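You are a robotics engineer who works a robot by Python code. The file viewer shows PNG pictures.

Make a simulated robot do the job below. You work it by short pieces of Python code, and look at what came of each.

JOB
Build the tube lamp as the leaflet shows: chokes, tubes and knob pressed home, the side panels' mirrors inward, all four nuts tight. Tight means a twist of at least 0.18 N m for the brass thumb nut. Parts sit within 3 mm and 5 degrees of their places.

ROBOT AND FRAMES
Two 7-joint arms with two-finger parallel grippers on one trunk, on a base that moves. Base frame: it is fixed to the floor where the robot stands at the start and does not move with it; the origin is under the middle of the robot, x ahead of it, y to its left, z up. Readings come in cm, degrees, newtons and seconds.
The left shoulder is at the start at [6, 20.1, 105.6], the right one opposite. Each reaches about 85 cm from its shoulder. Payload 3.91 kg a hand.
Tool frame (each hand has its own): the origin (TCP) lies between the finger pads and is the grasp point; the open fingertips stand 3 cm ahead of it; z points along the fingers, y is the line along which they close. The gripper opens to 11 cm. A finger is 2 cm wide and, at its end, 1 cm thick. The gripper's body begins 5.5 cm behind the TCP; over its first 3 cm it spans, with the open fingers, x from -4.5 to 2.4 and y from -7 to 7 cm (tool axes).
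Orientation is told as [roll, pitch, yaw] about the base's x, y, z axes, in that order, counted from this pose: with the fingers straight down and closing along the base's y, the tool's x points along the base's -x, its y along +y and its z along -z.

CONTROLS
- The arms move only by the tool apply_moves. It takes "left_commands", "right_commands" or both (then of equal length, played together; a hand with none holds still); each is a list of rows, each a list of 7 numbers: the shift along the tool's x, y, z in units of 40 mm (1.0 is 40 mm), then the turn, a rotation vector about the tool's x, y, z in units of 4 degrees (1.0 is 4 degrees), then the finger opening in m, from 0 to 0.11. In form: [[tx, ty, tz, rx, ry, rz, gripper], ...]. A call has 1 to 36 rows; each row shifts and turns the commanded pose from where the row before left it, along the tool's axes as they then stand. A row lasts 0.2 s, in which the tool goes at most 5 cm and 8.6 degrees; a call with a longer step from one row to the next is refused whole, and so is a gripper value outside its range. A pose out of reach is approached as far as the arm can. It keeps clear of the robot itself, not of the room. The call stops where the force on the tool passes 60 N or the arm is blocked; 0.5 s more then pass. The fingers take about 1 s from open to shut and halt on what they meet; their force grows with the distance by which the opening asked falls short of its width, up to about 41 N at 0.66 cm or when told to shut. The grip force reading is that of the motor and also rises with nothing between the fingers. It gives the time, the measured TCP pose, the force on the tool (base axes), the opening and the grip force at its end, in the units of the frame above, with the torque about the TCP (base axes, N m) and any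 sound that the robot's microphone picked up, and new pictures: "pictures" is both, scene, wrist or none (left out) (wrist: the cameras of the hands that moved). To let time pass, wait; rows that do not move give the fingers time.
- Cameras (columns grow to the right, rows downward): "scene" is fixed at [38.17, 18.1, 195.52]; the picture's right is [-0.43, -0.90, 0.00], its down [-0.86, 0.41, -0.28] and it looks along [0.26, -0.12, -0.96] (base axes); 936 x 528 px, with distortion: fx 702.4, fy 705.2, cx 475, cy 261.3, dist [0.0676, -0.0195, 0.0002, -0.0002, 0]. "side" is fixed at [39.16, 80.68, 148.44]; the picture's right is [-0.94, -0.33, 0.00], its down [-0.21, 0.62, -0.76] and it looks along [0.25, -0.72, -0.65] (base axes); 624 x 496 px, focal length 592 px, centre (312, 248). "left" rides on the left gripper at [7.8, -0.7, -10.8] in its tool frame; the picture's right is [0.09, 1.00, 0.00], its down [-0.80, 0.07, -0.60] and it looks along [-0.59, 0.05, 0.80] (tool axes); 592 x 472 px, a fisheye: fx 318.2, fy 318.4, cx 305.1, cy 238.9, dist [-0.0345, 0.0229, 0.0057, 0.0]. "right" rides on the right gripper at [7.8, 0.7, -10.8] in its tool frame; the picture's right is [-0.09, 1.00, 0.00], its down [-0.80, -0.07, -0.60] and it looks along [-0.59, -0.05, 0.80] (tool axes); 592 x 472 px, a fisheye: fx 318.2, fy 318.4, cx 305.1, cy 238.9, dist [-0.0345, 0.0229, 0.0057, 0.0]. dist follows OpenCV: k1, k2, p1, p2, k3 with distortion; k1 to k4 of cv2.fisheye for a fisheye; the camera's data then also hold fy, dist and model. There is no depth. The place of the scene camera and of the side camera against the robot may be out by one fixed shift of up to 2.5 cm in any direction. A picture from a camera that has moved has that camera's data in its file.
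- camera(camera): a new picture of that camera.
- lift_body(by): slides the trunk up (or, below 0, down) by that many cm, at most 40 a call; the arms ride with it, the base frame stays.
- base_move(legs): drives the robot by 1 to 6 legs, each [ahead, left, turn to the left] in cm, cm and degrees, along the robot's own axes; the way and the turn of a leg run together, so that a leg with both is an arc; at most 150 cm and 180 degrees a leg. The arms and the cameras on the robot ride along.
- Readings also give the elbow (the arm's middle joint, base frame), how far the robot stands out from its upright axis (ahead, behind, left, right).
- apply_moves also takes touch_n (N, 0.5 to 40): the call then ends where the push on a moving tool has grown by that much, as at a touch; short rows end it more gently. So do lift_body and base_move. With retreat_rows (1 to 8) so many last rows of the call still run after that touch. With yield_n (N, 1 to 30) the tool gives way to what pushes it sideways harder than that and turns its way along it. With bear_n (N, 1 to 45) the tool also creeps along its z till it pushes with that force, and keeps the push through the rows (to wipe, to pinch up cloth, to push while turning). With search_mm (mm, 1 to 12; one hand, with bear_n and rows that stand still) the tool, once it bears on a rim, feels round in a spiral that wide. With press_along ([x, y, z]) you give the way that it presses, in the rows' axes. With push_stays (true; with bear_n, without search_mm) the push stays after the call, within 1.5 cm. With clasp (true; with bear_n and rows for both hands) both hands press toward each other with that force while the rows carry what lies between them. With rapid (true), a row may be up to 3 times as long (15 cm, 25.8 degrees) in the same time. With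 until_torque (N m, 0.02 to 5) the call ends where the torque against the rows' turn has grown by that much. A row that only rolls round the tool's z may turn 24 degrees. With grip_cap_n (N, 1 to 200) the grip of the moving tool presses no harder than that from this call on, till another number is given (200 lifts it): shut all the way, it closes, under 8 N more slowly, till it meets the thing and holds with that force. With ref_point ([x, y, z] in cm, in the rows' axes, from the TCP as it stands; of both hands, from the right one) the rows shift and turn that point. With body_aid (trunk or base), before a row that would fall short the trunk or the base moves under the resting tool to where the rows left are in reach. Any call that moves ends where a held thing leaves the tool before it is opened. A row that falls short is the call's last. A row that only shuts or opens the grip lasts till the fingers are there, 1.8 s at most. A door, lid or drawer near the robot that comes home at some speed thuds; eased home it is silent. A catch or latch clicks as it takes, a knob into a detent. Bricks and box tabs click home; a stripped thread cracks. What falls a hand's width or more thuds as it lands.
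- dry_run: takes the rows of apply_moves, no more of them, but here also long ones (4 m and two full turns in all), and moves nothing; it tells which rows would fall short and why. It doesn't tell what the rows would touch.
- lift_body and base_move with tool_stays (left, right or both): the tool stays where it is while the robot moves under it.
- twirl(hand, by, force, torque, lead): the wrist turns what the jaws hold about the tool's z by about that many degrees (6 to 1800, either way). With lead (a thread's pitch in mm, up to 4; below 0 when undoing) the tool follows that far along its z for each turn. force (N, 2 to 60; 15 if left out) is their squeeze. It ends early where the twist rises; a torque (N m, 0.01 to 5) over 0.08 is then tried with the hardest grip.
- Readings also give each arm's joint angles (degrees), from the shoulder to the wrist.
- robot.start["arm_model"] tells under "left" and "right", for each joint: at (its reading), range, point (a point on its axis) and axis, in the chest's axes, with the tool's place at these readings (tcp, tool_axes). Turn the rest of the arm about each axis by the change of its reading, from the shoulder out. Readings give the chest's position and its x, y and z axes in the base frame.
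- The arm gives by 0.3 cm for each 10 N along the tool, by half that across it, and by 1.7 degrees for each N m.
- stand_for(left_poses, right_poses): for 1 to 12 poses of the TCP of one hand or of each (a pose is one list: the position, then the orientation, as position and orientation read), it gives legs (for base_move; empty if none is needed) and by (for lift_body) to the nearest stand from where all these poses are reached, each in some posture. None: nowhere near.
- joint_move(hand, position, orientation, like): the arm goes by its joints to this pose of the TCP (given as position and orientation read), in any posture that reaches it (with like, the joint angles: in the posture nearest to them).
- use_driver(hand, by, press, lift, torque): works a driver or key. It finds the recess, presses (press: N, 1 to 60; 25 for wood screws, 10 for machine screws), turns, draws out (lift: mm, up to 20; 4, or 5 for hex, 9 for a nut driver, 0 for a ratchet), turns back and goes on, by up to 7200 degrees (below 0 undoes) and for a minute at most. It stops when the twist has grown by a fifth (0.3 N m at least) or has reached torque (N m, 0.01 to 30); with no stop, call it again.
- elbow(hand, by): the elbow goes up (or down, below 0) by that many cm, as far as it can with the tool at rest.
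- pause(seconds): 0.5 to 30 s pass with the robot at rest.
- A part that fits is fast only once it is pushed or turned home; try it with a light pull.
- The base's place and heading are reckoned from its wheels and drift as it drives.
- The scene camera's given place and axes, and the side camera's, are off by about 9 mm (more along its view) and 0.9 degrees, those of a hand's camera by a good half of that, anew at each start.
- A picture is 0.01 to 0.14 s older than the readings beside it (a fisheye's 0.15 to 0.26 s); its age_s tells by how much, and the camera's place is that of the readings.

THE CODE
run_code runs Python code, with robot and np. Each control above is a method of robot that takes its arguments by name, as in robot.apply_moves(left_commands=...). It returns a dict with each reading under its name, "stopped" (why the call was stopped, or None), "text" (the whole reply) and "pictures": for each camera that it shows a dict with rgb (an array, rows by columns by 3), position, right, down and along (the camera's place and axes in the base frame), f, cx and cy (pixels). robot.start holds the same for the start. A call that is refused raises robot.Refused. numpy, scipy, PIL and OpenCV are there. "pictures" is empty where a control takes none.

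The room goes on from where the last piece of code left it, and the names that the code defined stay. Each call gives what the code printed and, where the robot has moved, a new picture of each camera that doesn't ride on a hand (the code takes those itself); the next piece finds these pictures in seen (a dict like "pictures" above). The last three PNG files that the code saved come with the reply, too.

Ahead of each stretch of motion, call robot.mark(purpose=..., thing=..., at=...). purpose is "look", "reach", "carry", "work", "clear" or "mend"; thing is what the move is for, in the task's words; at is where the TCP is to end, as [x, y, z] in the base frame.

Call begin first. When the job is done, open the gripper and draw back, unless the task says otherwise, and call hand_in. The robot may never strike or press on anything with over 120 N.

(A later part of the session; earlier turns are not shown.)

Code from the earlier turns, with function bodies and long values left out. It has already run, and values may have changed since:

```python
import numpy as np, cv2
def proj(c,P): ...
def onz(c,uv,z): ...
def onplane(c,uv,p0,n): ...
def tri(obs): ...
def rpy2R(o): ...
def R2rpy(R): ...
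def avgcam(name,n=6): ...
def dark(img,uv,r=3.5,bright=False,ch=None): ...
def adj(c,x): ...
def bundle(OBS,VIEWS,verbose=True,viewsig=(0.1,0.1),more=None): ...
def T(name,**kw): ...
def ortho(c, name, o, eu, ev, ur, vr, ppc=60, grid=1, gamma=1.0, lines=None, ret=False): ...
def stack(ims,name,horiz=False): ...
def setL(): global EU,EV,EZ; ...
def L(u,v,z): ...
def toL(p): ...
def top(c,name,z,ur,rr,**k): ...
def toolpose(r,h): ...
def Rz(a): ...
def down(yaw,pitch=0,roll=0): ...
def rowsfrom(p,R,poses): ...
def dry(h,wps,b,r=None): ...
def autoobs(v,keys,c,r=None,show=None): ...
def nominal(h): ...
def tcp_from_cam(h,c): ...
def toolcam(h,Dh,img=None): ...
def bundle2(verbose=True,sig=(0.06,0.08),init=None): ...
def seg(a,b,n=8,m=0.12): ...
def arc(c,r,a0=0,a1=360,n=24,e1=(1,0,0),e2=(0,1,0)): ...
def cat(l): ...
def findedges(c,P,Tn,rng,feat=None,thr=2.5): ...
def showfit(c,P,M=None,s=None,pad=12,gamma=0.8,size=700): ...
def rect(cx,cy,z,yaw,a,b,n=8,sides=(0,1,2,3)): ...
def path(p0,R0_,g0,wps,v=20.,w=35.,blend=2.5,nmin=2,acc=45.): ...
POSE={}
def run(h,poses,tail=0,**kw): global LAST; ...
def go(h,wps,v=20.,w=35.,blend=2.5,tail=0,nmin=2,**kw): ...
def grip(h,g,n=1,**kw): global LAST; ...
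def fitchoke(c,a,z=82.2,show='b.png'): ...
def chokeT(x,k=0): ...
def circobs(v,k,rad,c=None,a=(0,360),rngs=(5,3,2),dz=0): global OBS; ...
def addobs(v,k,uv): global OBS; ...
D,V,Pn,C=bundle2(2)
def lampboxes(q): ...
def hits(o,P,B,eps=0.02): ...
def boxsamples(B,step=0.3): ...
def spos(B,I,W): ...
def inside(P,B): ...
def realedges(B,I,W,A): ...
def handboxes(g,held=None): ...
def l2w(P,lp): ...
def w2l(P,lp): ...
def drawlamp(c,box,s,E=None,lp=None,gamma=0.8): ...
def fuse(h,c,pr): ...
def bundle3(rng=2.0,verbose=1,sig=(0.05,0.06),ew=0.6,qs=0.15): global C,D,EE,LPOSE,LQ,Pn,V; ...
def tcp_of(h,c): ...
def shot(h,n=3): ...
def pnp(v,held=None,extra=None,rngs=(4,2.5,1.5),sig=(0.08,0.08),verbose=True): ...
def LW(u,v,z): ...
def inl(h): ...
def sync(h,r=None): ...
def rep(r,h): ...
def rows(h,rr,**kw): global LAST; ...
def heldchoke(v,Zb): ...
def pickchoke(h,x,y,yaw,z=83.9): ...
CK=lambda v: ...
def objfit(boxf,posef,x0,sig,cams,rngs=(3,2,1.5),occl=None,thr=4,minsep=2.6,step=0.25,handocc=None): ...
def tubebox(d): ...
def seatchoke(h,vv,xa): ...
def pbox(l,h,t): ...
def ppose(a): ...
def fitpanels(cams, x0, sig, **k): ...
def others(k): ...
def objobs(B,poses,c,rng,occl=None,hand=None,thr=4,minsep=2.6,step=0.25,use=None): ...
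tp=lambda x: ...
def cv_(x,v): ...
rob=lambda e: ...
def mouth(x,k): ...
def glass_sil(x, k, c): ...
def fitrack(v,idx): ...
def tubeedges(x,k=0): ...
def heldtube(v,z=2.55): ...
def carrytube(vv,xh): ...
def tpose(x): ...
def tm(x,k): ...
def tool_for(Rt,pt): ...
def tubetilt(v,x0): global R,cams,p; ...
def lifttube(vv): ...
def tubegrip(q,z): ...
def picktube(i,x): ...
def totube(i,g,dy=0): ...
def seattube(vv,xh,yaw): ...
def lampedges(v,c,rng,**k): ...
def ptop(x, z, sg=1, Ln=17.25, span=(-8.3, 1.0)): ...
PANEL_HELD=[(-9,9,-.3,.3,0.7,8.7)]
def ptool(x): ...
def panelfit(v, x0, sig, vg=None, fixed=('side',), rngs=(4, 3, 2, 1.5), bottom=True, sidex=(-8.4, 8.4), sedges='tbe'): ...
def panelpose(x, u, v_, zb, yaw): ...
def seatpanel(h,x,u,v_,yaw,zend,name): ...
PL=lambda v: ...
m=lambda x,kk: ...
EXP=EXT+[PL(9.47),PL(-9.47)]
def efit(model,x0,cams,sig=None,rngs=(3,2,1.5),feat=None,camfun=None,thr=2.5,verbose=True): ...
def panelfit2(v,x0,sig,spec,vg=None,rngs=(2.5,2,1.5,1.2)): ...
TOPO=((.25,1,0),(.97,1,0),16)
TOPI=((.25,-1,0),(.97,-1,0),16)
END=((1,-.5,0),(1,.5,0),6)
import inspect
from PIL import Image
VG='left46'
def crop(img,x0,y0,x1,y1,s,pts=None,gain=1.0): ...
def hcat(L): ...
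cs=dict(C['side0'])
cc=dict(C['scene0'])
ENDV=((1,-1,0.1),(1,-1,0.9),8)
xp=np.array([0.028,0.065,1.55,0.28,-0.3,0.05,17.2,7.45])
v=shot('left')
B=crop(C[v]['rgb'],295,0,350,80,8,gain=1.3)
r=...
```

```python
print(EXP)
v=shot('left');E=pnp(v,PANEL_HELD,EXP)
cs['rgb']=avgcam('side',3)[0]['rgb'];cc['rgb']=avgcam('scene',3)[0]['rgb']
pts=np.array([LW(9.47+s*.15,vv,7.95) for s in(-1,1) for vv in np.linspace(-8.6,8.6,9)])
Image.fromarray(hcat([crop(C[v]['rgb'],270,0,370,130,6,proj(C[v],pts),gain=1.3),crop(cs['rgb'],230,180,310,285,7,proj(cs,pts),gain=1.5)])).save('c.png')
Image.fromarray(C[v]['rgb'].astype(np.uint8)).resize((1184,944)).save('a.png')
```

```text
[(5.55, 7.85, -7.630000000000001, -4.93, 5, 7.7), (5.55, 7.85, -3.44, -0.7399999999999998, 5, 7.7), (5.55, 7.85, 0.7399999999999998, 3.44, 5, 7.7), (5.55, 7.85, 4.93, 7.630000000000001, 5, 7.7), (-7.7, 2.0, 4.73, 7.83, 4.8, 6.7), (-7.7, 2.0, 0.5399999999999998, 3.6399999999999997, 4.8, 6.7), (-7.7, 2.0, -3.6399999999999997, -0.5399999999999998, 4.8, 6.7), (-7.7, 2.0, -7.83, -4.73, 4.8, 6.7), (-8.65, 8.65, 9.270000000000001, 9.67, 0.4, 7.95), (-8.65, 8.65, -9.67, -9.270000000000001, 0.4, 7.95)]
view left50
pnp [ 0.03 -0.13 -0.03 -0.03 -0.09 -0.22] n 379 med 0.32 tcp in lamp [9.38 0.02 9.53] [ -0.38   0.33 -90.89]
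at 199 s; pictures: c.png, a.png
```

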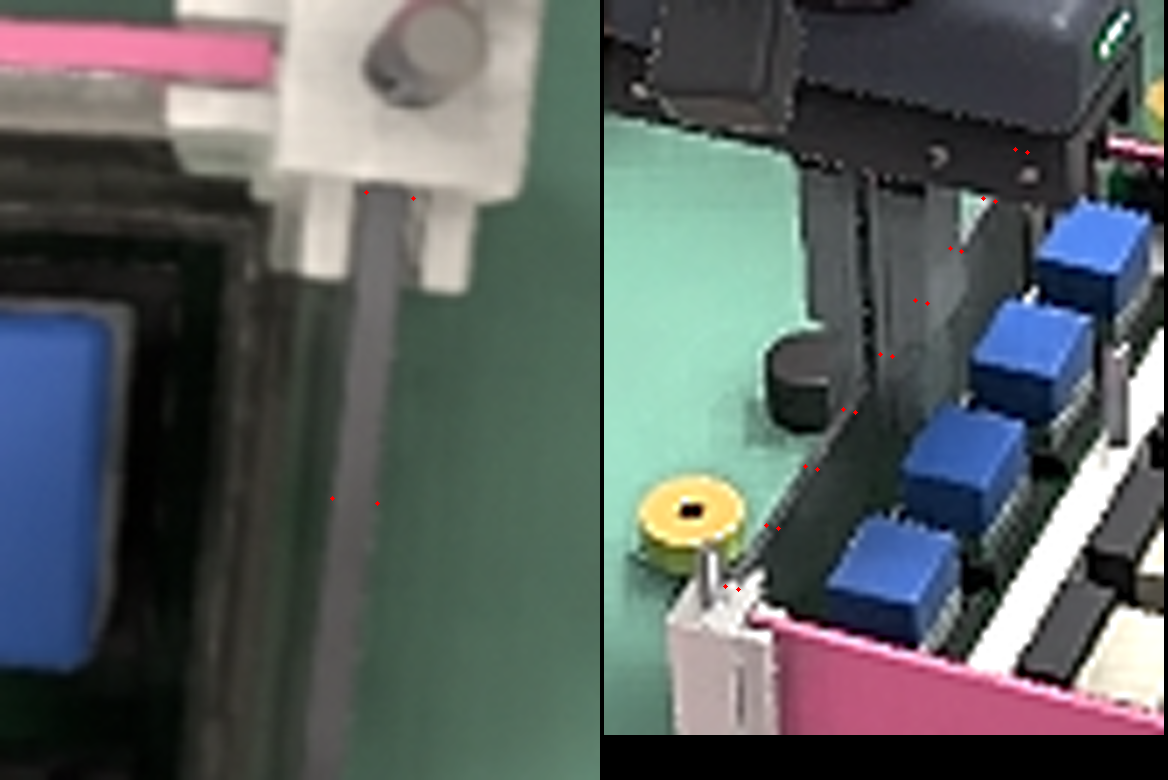

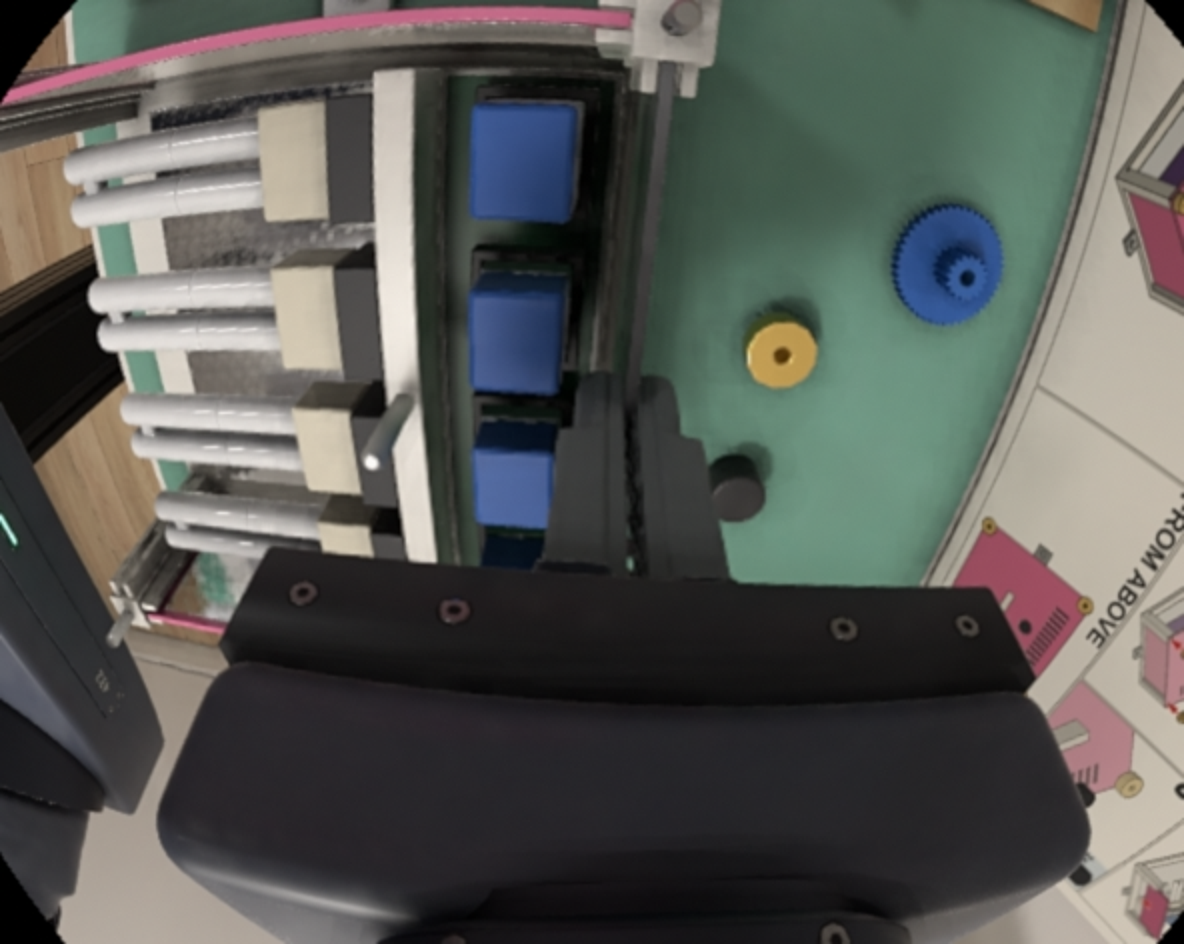

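```python
def strip_model(x,cam):
    # x: cx,cy,ztop,yaw,len,height,thick
    Q=Rz(x[3]);o=np.array([x[0],x[1],x[2]]);f=lambda a,b,c:o+Q@np.array([a,b,-c])
    l=x[4]/2;t=x[6]/2;H=x[5]
    d=Q.T@(cam['position']-o);s=np.sign(d[0])
    e=[seg(f(-s*t,-l+.3,0),f(-s*t,l-.3,0),20,0),seg(f(s*t,-l+.3,0),f(s*t,l-.3,0),20,0)]
    e+=[seg(f(s*t,-4.5,H),f(s*t,4.5,H),10,0)]
    for sy in(-1,1):
        ss=-s if (d[1]*sy>l) else s
        e+=[seg(f(ss*t,sy*l,0.3),f(ss*t,sy*l,H-.5),8,0)]
    return cat(e)
cams={'left46':C['left46'],'side':cs,'scene':cc}
m=lambda x,k:strip_model(x,cams[k])
xs,M=efit(m,[76.25,33.5,83.55,-1.2,17.2,3.35,0.3],cams,sig=[.3,.3,.3,.5,.1,.2,.02],rngs=(3,2,1.5),thr=2)
stack([showfit(cams[k],m(xs,k)[0],M[k],size=600,pad=10) for k in cams],'b.png',True)
print([ (k,np.round(tcp_of('left',C[k])[0],2)) for k in C if k.startswith('left') and int(k[4:] or 0)>=36])
```

```text
x [76.354, 33.473, 83.673, -1.165, 17.112, 3.836, 0.036] sd [0.004, 0.01, 0.008, 0.04, 0.019, 0.024, 0.007] n 193 med 0.28
[('left36', array([79.58, 33.06, 93.66])), ('left37', array([79.35, 33.66, 88.67])), ('left38', array([61.52, 20.62, 97.47])), ('left39', array([61.55, 20.6 , 89.14])), ('left40', array([82.76, 33.38, 92.23])), ('left41', array([82.55, 33.43, 88.65])), ('left42', array([60.9 ,  1.65, 97.64])), ('left43', array([60.92,  1.64, 89.86])), ('left44', array([60.96,  1.66, 89.17])), ('left45', array([85.9 , 33.41, 91.6 ])), ('left46', array([85.7 , 33.18, 88.8 ])), ('left47', array([70.58, 11.25, 97.64])), ('left48', array([70.58, 11.11, 97.23])), ('left49', array([70.54, 11.18, 96.14])), ('left50', array([70.53, 11.14, 89.61]))]
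at 199 s; pictures: b.png
```

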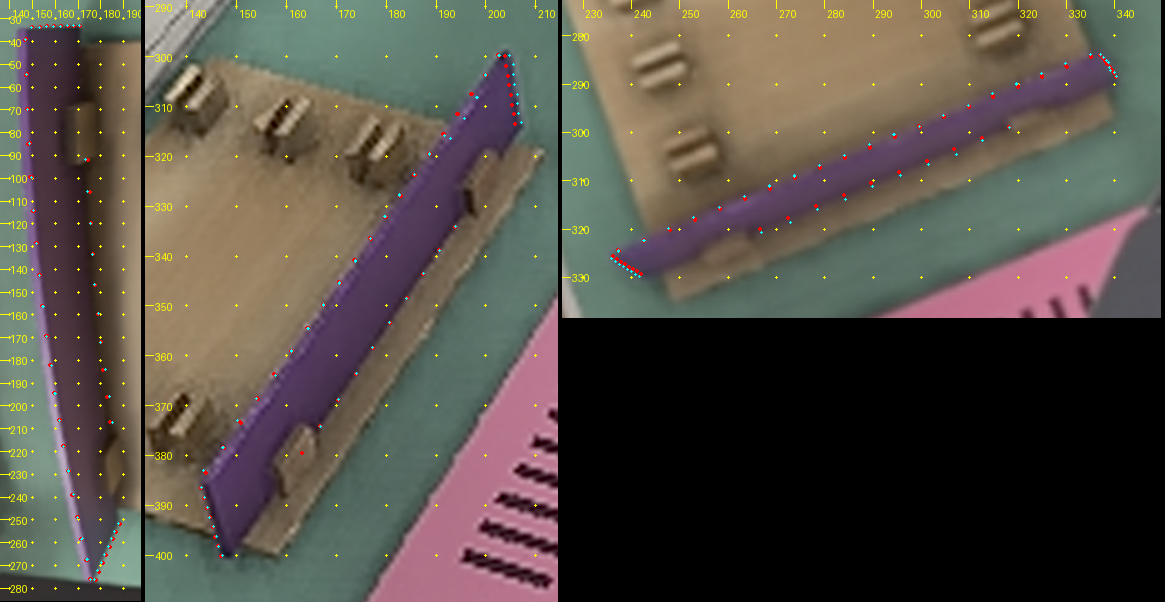

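```python
p,R=POSE['left']
robot.mark(purpose='clear',thing='back panel',at=[p[0],p[1],95])
r=grip('left',0.7)
robot.mark(purpose='reach',thing='front strip',at=[76.3,33.5,88.3])
r=go('left',[(np.array([p[0]+0.05,p[1],92.3]),R,0.7),(np.array([p[0]+0.3,p[1]+0.5,95.5]),-91.1,1.2),(np.array([75.3,27.5,94.5]),-91.2,2.0),(np.array([76.3,33.45,91.5]),-91.2,2.0),(np.array([76.3,33.45,88.3]),-91.2,2.0)],v=16,blend=1.5,tail=2)
v=shot('left')
Image.fromarray(C[v]['rgb'].astype(np.uint8)).resize((1184,944)).save('a.png')
```

```text
t 200.6 stop: None | pos [70.53 10.94 89.55] [ -0.27   0.37 -91.01] lamp [ 9.39 -0.17  9.46] F [0.0, -0.2, -0.3] Tq [0.0, 0.01, -0.02] gap 0.72 gf 0.2 q [0.9, 43.0, 14.6, 94.4, -38.0, 54.4, -55.4] trunk 105.34
   > heard: pop
t 204.1 stop: None | pos [76.32 33.52 88.3 ] [ 9.000e-02 -3.000e-02 -9.107e+01] lamp [14.73 22.52  8.22] F [0.4, 0.2, 0.4] Tq [0.0, 0.01, 0.03] gap 2.05 gf 0.1 q [24.0, 45.5, 13.3, 73.5, -33.5, 60.5, -89.7] trunk 105.37
view left51
at 204 s; pictures: scene, side, a.png
```

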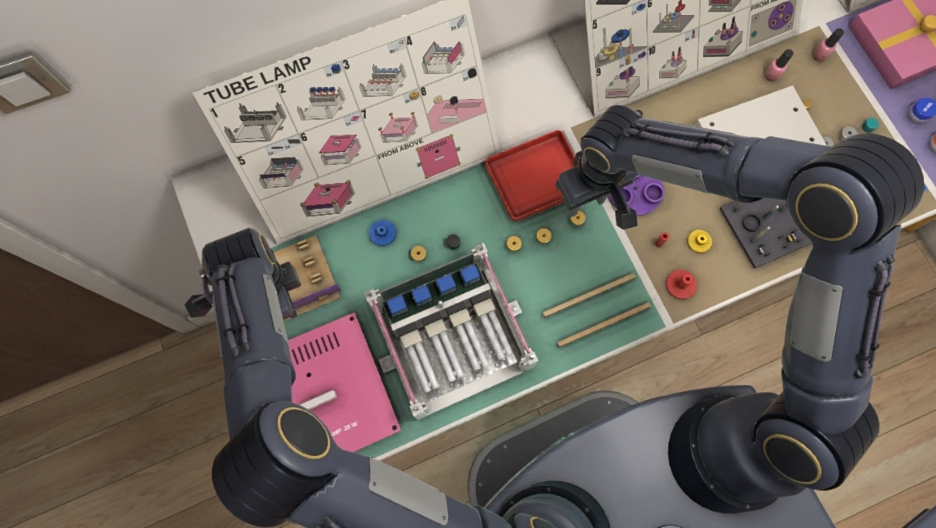

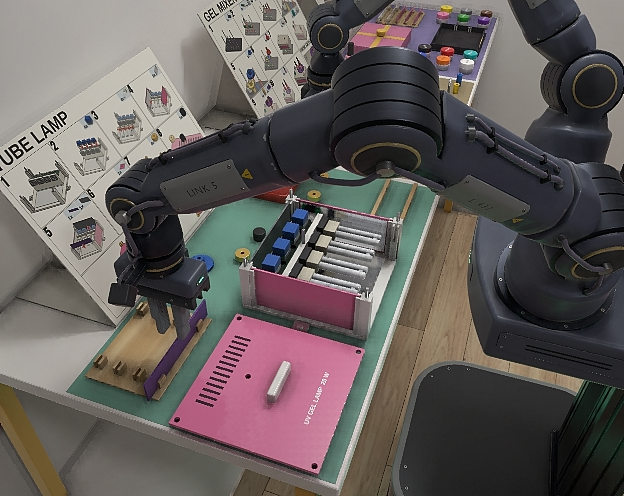

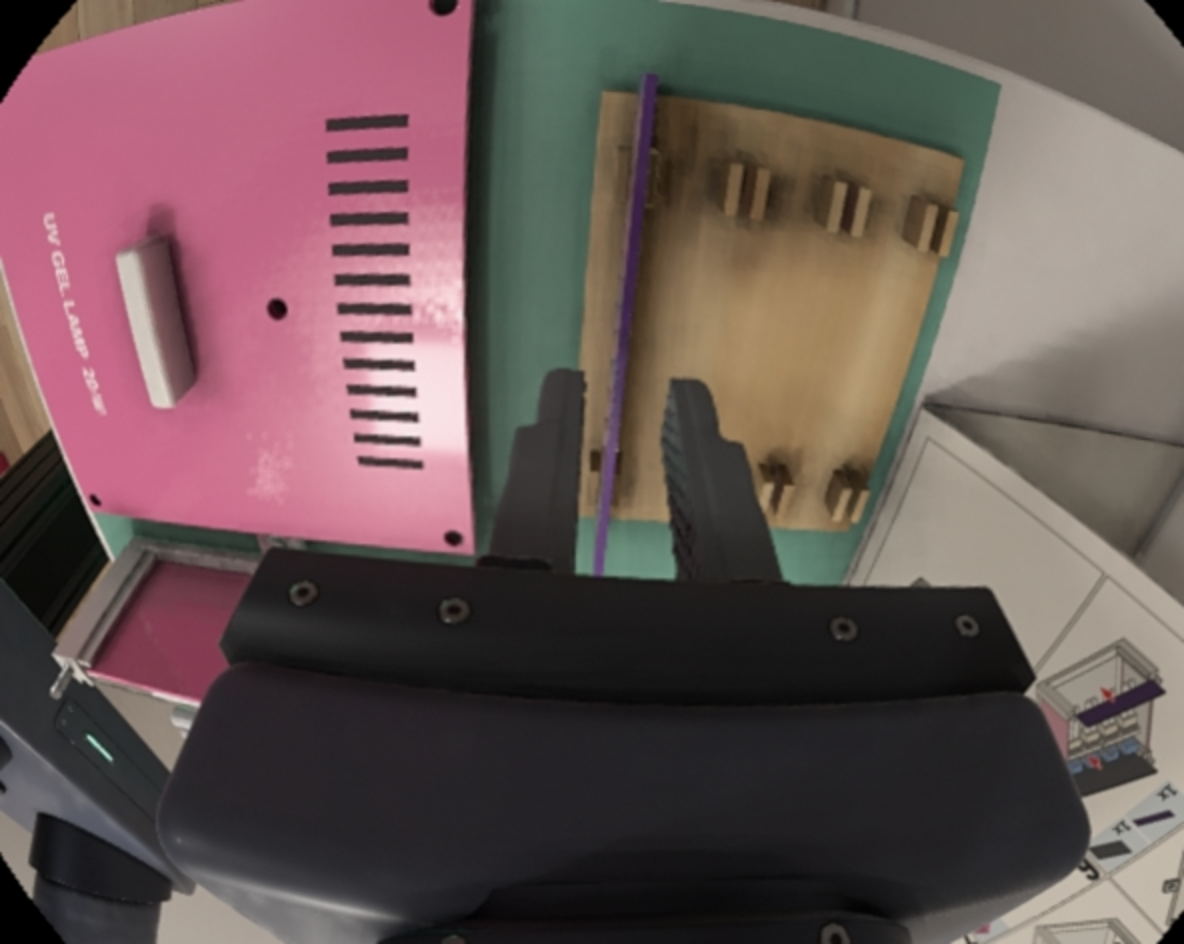

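```python
SB=cs['rgb'].copy();SCB=cc['rgb'].copy()
cs['rgb']=avgcam('side',6)[0]['rgb'];cc['rgb']=avgcam('scene',6)[0]['rgb']
Image.fromarray(hcat([crop(SB,245,195,320,280,9,gain=1.4),crop(cs['rgb'],245,195,320,280,9,gain=1.4)])).save('a.png')
Image.fromarray(crop(cc['rgb'],360,235,500,345,9,gain=1.3)).save('b.png')
d=np.abs(SB.astype(float)-cs['rgb'].astype(float))*3
Image.fromarray(crop(d,245,195,320,280,9)).save('c.png')
```

```text
at 204 s; pictures: a.png, b.png, c.png
```

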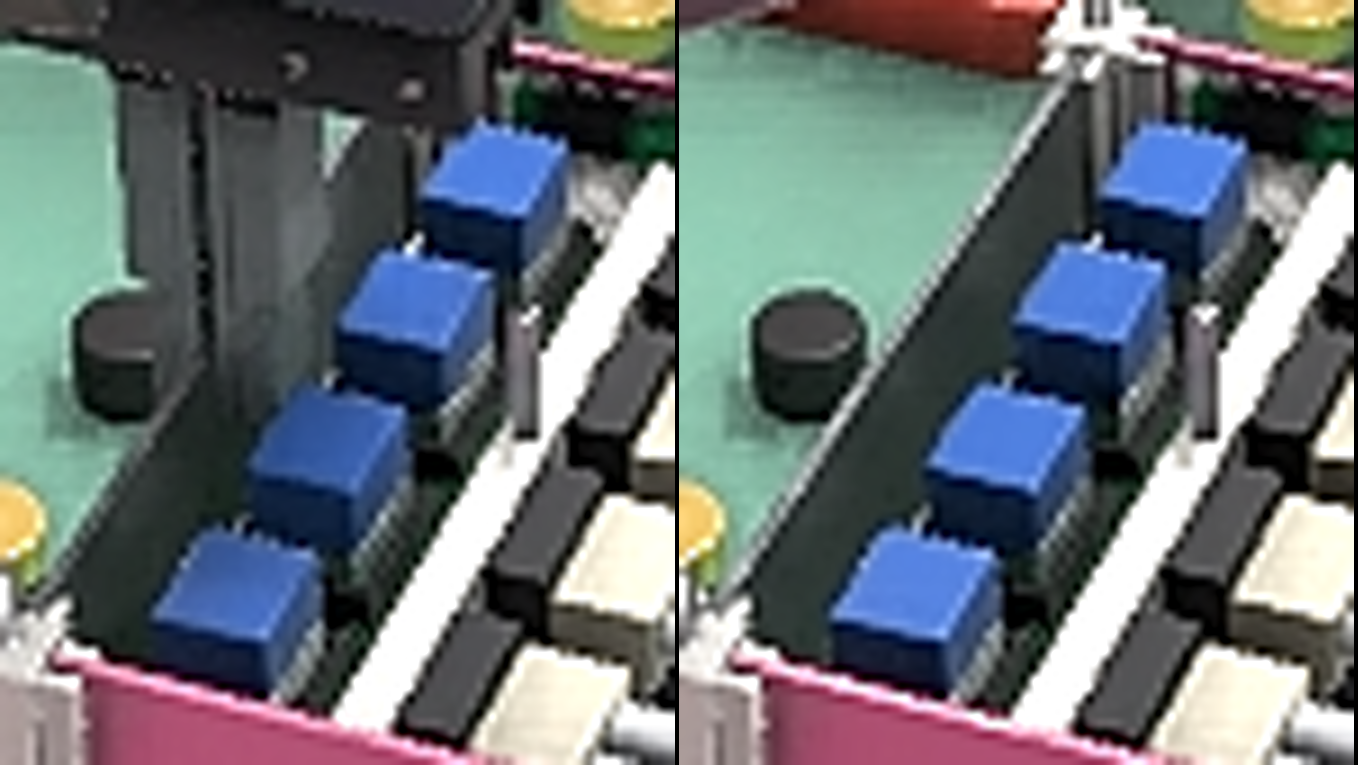

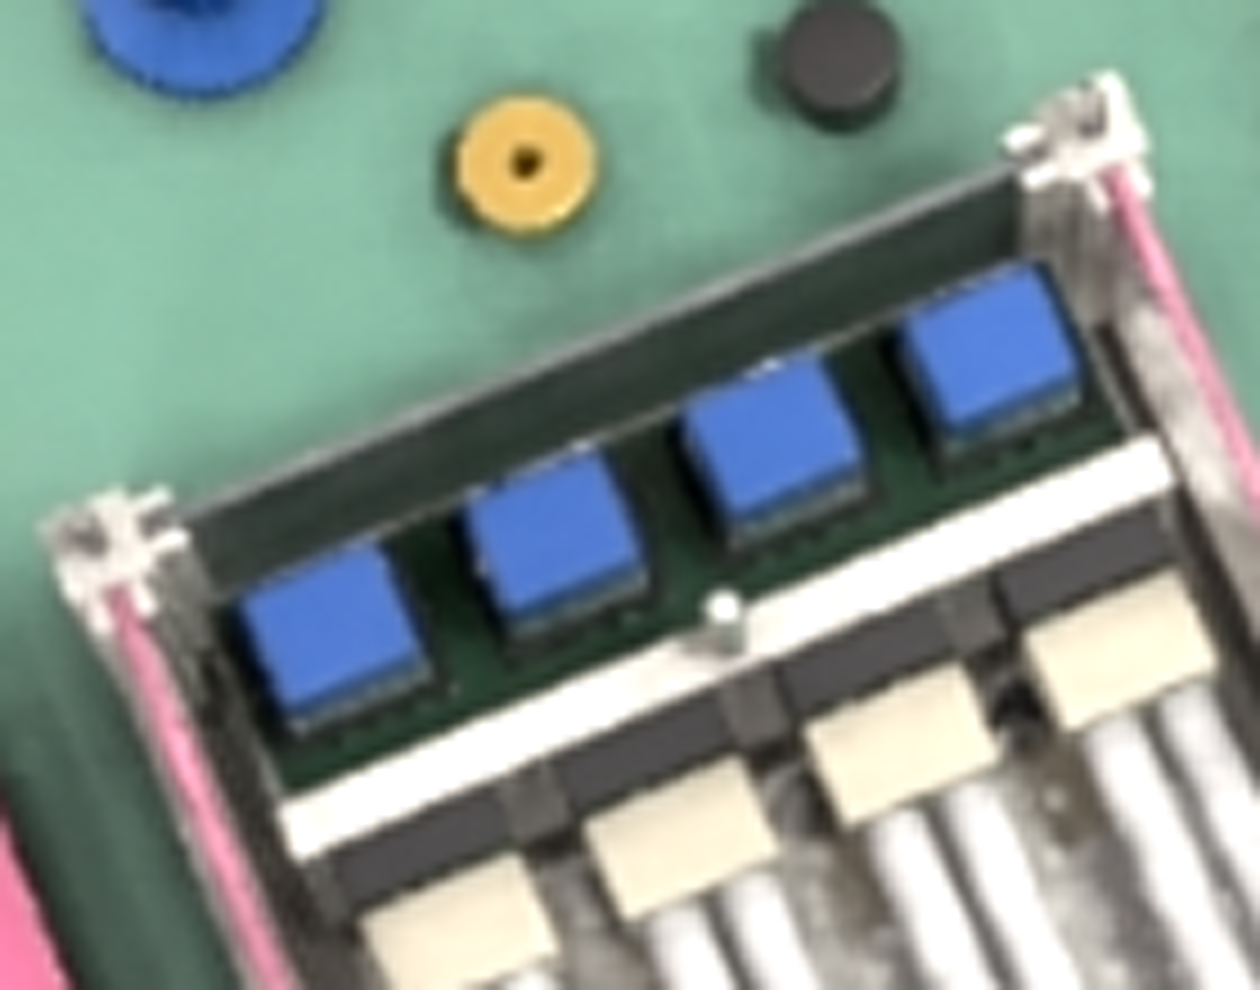

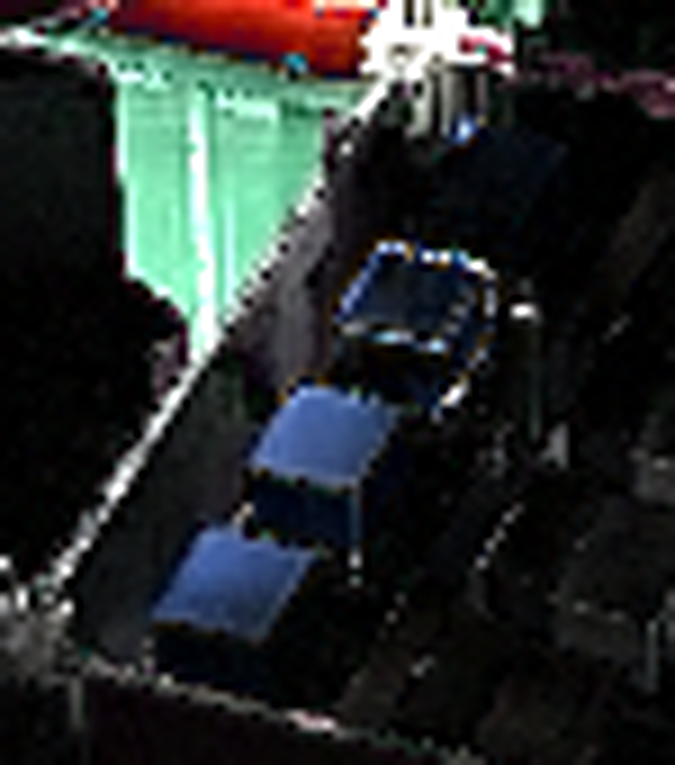

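```python
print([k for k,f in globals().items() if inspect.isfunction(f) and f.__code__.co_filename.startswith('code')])
v='left51'
cams={v:C[v]}
m=lambda x,k:ptop(x,83.6,-1,17.2,(-8.3,1.0))
xs,M=efit(m,[76.3,33.45,-1.2,0.3],cams,sig=[.3,.3,.5,.05],rngs=(4,3,2,1.5),thr=2)
stack([showfit(cams[k],m(xs,k)[0],M[k],size=900,pad=10) for k in cams],'b.png',True)
print(POSE['left'][0])
```

```text
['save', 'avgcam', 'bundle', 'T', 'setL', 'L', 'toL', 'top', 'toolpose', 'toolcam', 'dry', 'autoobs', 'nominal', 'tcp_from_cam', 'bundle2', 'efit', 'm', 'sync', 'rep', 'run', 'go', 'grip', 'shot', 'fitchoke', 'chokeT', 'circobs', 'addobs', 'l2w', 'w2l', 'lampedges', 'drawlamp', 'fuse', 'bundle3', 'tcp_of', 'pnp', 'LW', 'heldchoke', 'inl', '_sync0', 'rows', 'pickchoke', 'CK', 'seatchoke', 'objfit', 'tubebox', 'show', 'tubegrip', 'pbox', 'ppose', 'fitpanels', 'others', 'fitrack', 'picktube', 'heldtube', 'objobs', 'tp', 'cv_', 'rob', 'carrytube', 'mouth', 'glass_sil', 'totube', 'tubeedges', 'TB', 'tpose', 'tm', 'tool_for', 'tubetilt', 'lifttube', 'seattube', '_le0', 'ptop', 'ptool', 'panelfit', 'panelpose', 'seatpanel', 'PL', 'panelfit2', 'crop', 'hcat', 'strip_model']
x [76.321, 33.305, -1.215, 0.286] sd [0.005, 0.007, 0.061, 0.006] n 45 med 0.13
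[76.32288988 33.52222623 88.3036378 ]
at 204 s; pictures: b.png
```

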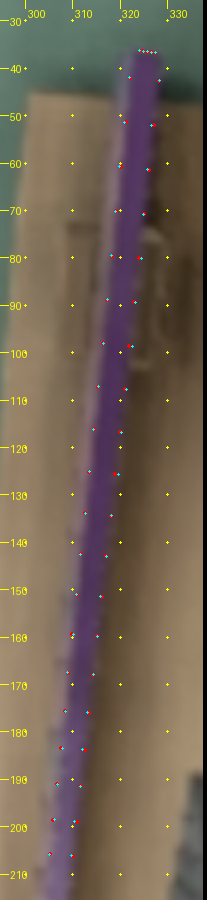

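```python
robot.mark(purpose='reach',thing='front strip',at=[76.27,33.35,85.45])
r=go('left',[(np.array([76.27,33.35,86.8]),-91.2,1.6),(np.array([76.27,33.35,85.45]),-91.2,1.2)],v=6,blend=0.4)
r=grip('left',0)
VG=shot('left')
Image.fromarray(crop(C[VG]['rgb'],240,0,400,290,4,gain=1.3)).save('a.png')
```

```text
t 205.3 stop: None | pos [76.26 33.36 85.69] [-4.00e-02 -1.40e-01 -9.13e+01] lamp [14.67 22.35  5.61] F [-0.3, 0.2, -0.1] Tq [-0.01, 0.01, 0.0] gap 1.17 gf 0.0 q [24.5, 48.2, 12.5, 74.0, -34.3, 57.5, -89.4] trunk 105.37
t 206.1 stop: None | pos [76.22 33.34 85.74] [ -0.1    0.11 -91.32] lamp [14.63 22.33  5.66] F [-0.9, 0.4, 0.5] Tq [0.09, 0.04, 0.04] gap 0.19 gf 41.2 q [24.3, 48.1, 12.4, 74.1, -34.5, 57.4, -89.1] trunk 105.38
view left52
at 206 s; pictures: scene, side, a.png
```

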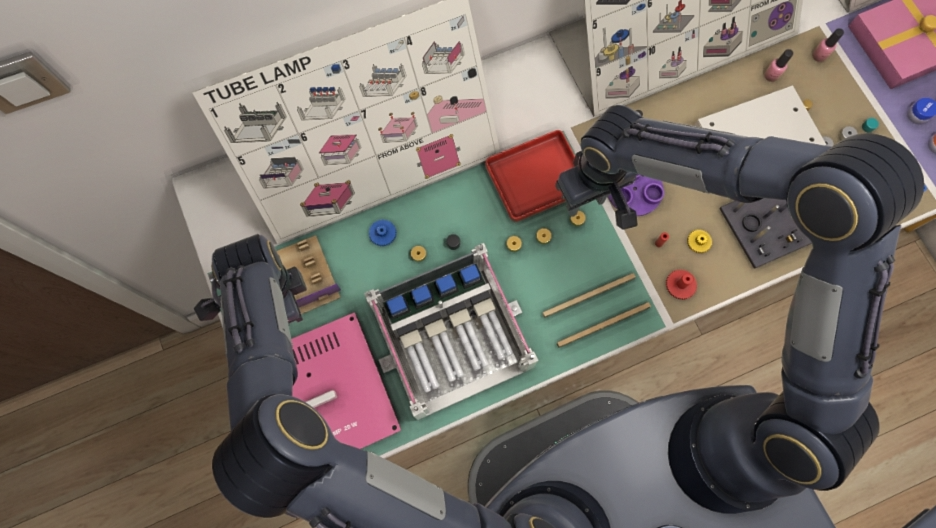

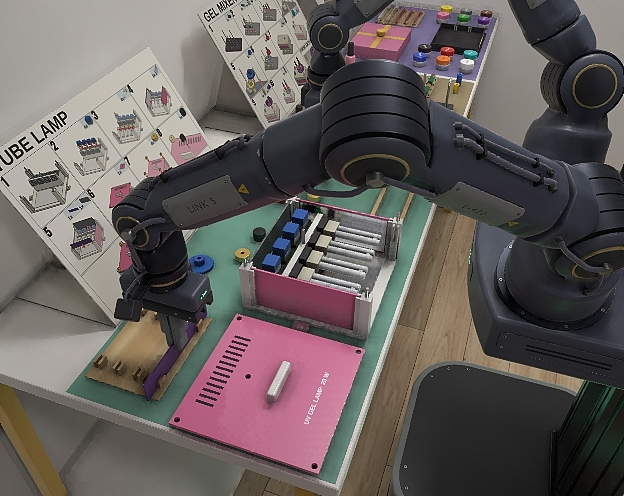

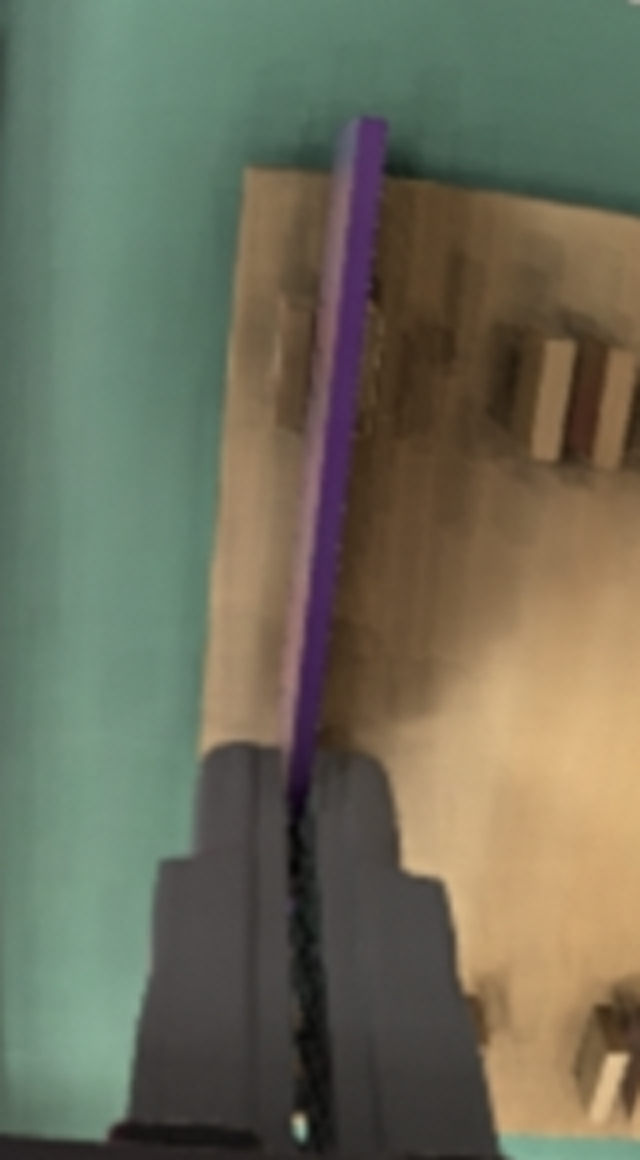

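```python
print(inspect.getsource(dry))
xp=np.array([0.0,0.06,2.14,0,0,0,17.2,3.5])
xq=panelfit2(VG,xp,[0.3,0.2,0.02,0.5,0.8,0.5,0.02,0.02],{'hand':[TOPO,TOPI,END,((0.25,-1,1),(0.9,-1,1),14),ENDV]})
p,R=POSE['left']
pe,Re,_=panelpose(xq,-9.47,0,9.0,-90)
wps=[(p+[0,0,5],R,0),(np.array([72,30,97.5]),R,0),(np.array([pe[0]+0.5,pe[1]+0.5,97.3]),Re,0),(pe,Re,0),panelpose(xq,-9.47,0,4.4,-90)]
rr=path(p,R,0,wps,20,35,2.0,2)
print(type(rr),len(rr))
```

```text
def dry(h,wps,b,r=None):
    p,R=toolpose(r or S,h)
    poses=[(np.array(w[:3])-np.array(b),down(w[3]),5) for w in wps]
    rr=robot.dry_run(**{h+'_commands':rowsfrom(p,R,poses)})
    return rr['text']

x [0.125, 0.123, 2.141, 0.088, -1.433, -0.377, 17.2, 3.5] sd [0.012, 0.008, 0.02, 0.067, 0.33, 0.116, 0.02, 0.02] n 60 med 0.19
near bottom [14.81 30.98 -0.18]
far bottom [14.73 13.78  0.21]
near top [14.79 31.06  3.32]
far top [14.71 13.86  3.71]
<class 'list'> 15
at 206 s; pictures: b.png
```

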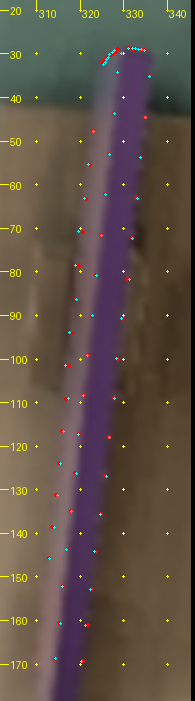

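```python
xp=np.array([0.07,0.09,2.14,0.1,-0.1,0,17.2,3.5])
pe,Re,_=panelpose(xp,-9.47,0,9.0,-90)
wps=[(p+[0,0,5],R,0),(np.array([72,30,97.5]),R,0),(np.array([pe[0]+0.5,pe[1]+0.5,97.3]),Re,0),(pe,Re,0),panelpose(xp,-9.47,0,4.4,-90)]
print(pe)
rr=robot.dry_run(left_commands=rowsfrom(p,R,path(p,R,0,wps,20,35,2.0,2)));print(rr['text'])
```

```text
[51.59180298 11.41146705 94.72725414]
every row is in reach
at 206 s; pictures: scene, side
```

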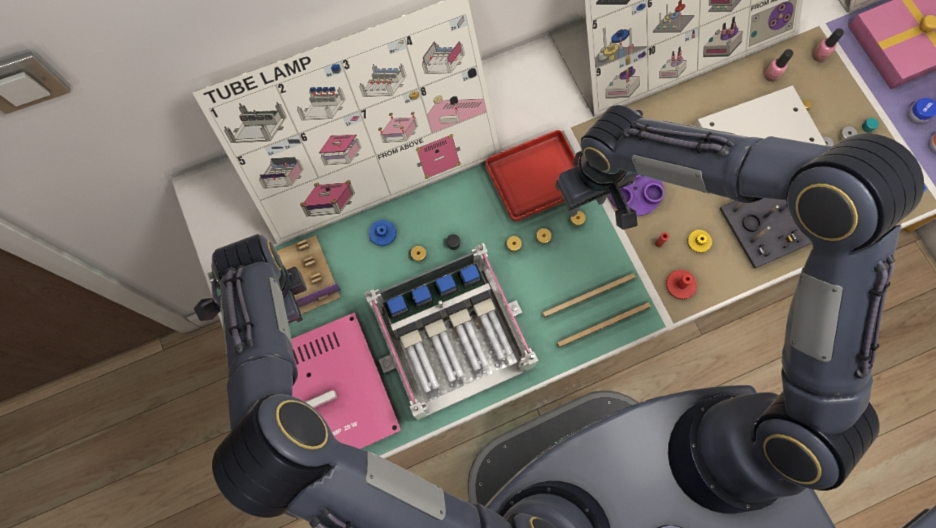

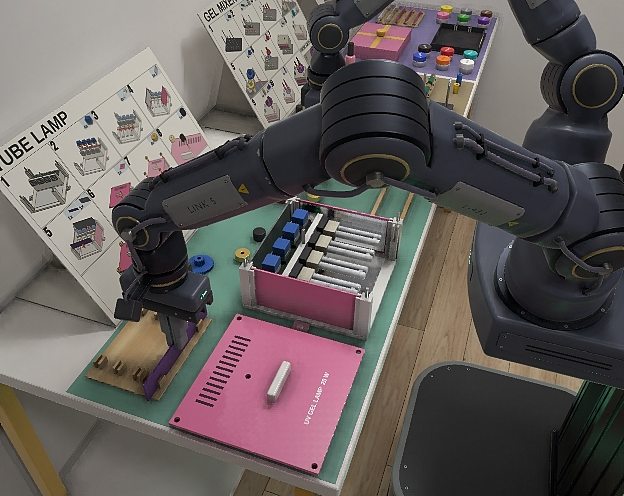

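```python
robot.mark(purpose='carry',thing='front strip',at=list(pe))
wps=[(p+[0,0,4],R,0),(np.array([74.0,31.5,98.0]),R,0),(np.array([pe[0]+0.2,pe[1]+0.1,97.8]),Re,0),(pe+[0,0,0.1],Re,0)]
r=go('left',wps,v=17,blend=2.0,tail=2)
v=shot('left')
STRIP_HELD=[(-8.7,8.7,-.3,.4,2.0,5.8)]
print(PANEL_HELD)
BACK=(9.27,9.67,-8.65,8.65,.4,7.95);EXP2=EXP+[BACK]
E=pnp(v,STRIP_HELD,EXP2)
Image.fromarray(C[v]['rgb'].astype(np.uint8)).resize((1184,944)).save('a.png')
xq=panelfit2(v,xp,[0.3,0.2,0.02,0.5,0.3,0.3,0.02,0.02],{'hand':[TOPO,TOPI,END,((0.25,-1,1),(0.85,-1,1),14)]})
```

```text
t 210.5 stop: None | pos [51.62 11.49 94.62] [-6.000e-02  1.100e-01 -9.137e+01] lamp [-9.540e+00  1.000e-02  1.453e+01] F [-0.7, -0.3, 0.7] Tq [0.03, -0.01, 0.0] gap 0.19 gf 40.8 q [0.9, 14.7, 21.6, 131.1, -33.5, 47.9, -45.5] trunk 105.41
view left53
[(-9, 9, -0.3, 0.3, 0.7, 8.7)]
pnp [ 0.06  0.04 -0.   -0.07  0.02 -0.23] n 400 med 0.25 tcp in lamp [-9.47 -0.03 14.57] [-1.700e-01  2.000e-02 -9.117e+01]
x [0.105, 0.11, 2.145, 0.108, -0.199, -0.166, 17.2, 3.499] sd [0.012, 0.008, 0.02, 0.078, 0.297, 0.088, 0.02, 0.02] n 52 med 0.16
near bottom [-9.34  8.66  8.89]
far bottom [-9.39 -8.54  8.95]
near top [-9.34  8.67 12.39]
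far top [-9.39 -8.53 12.45]
at 211 s; pictures: scene, side, a.png, b.png
```

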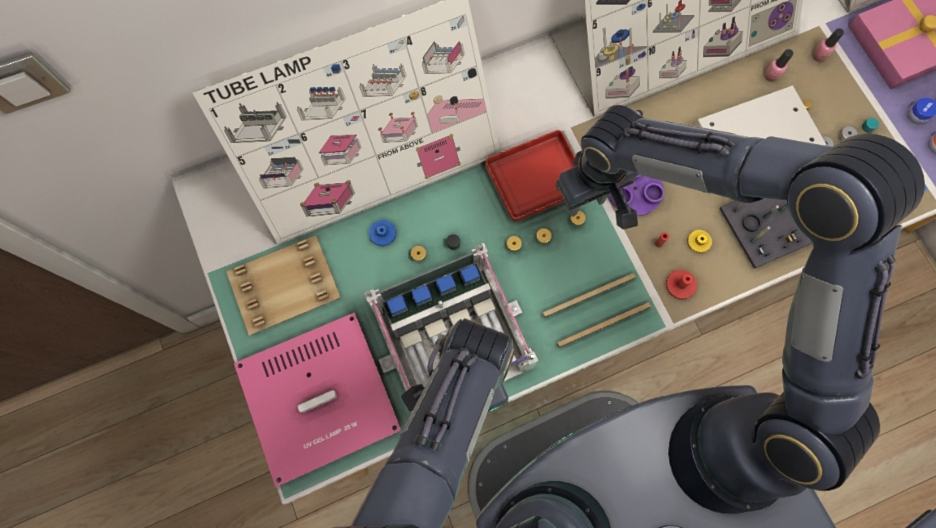

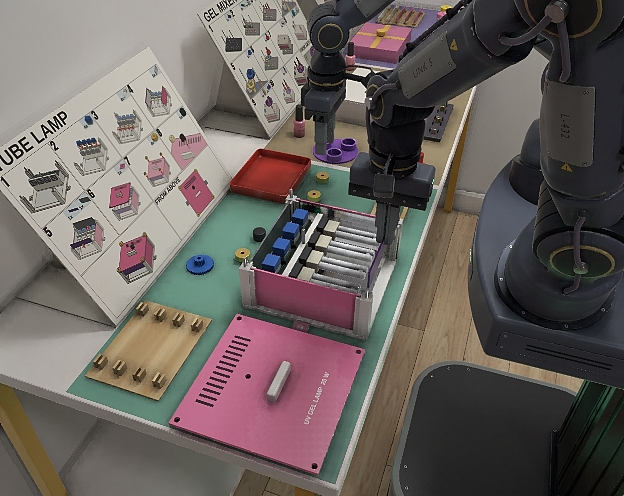

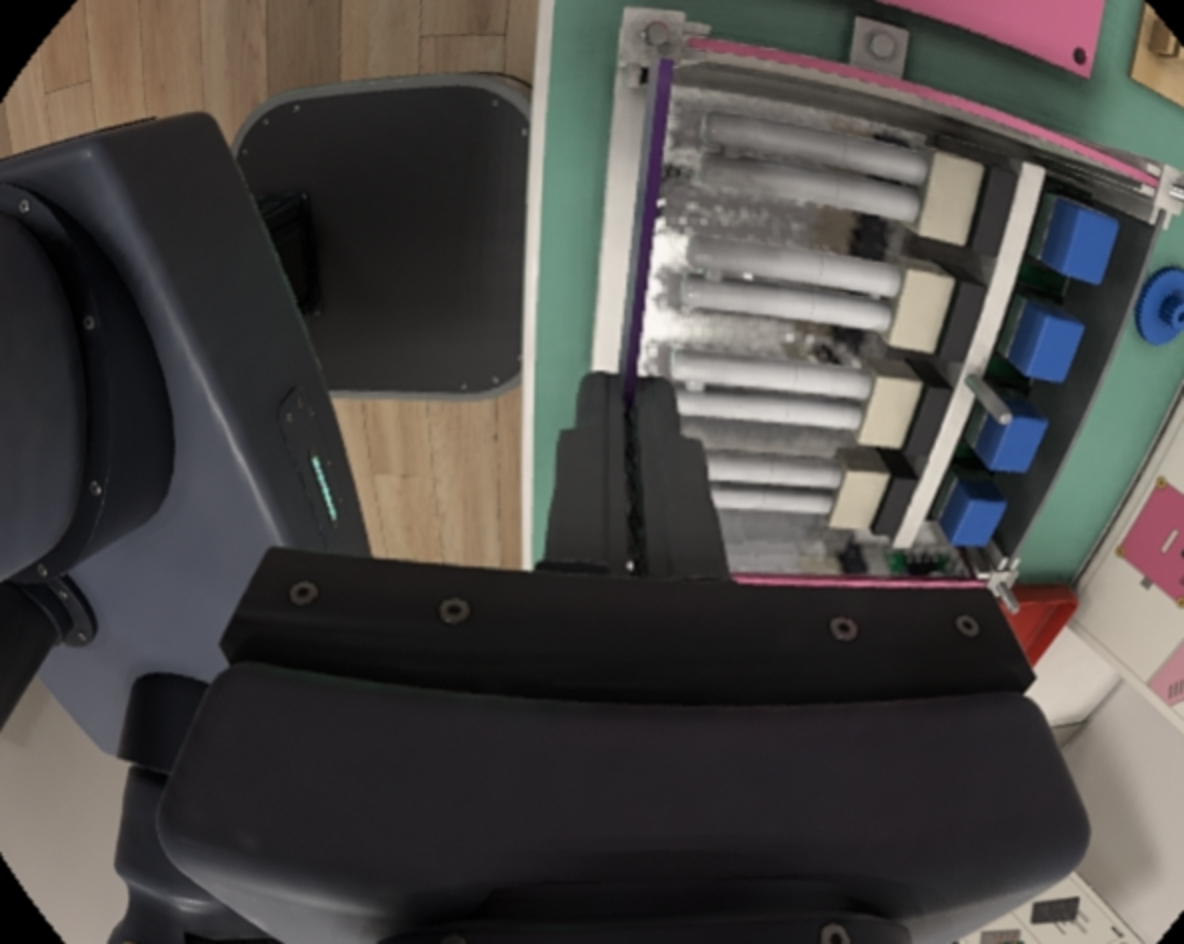

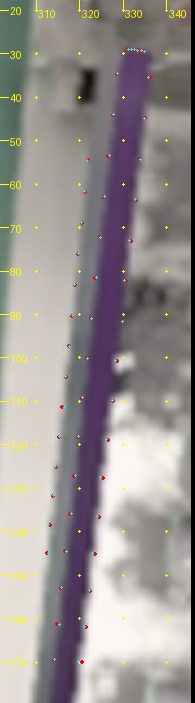

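```python
xp=np.array([0.105,0.11,2.145,0.1,-0.3,-0.15,17.2,3.5])
robot.mark(purpose='work',thing='front strip',at=list(panelpose(xp,-9.47,0,4.6,-90)[0]))
r=go('left',[panelpose(xp,-9.47,0,8.5,-90),panelpose(xp,-9.47,0,7.2,-90)],v=1.3,blend=0.2,touch_n=3,tail=1)
v=shot('left');E=pnp(v,STRIP_HELD,EXP2)
xq=panelfit2(v,xp,[0.3,0.2,0.02,0.5,0.3,0.3,0.02,0.02],{'hand':[TOPO,TOPI,END,((0.25,-1,1),(0.85,-1,1),14)]})
cs['rgb']=avgcam('side',3)[0]['rgb'];cc['rgb']=avgcam('scene',3)[0]['rgb']
Image.fromarray(hcat([crop(C[v]['rgb'],295,0,355,80,8,gain=1.3),crop(cs['rgb'],350,200,420,320,6,gain=1.5),crop(cc['rgb'],495,335,545,385,9,gain=1.4)])).save('c.png')
```

```text
t 212.3 stop: stopped in row 6 (left hand): the force on the tool changed by as much as was asked; the commanded pose now lies on the row's line, as far along as the tool got | pos [51.51 11.43 93.47] [ 5.000e-02  3.300e-01 -9.082e+01] lamp [-9.64 -0.05 13.38] F [-0.4, -1.5, -1.3] Tq [-0.13, 0.01, 0.0] gap 0.19 gf 40.9 q [0.2, 16.4, 20.7, 131.9, -35.9, 45.9, -42.5] trunk 105.41
   > stopped in row 6 (left hand): the force on the tool changed by as much as was asked; the commanded pose now lies on the row's line, as far along as the tool got
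view left54
pnp [ 0.08  0.09 -0.11 -0.07  0.06 -0.14] n 380 med 0.22 tcp in lamp [-9.55 -0.07 13.53] [ 2.000e-02  2.600e-01 -9.067e+01]
x [0.11, 0.109, 2.148, 0.198, -0.324, -0.17, 17.2, 3.5] sd [0.012, 0.008, 0.02, 0.08, 0.297, 0.09, 0.02, 0.02] n 52 med 0.18
near bottom [-9.47  8.65  7.88]
far bottom [-9.39 -8.55  7.9 ]
near top [-9.48  8.65 11.38]
far top [-9.4  -8.55 11.4 ]
at 212 s; pictures: scene, side, b.png, c.png
```

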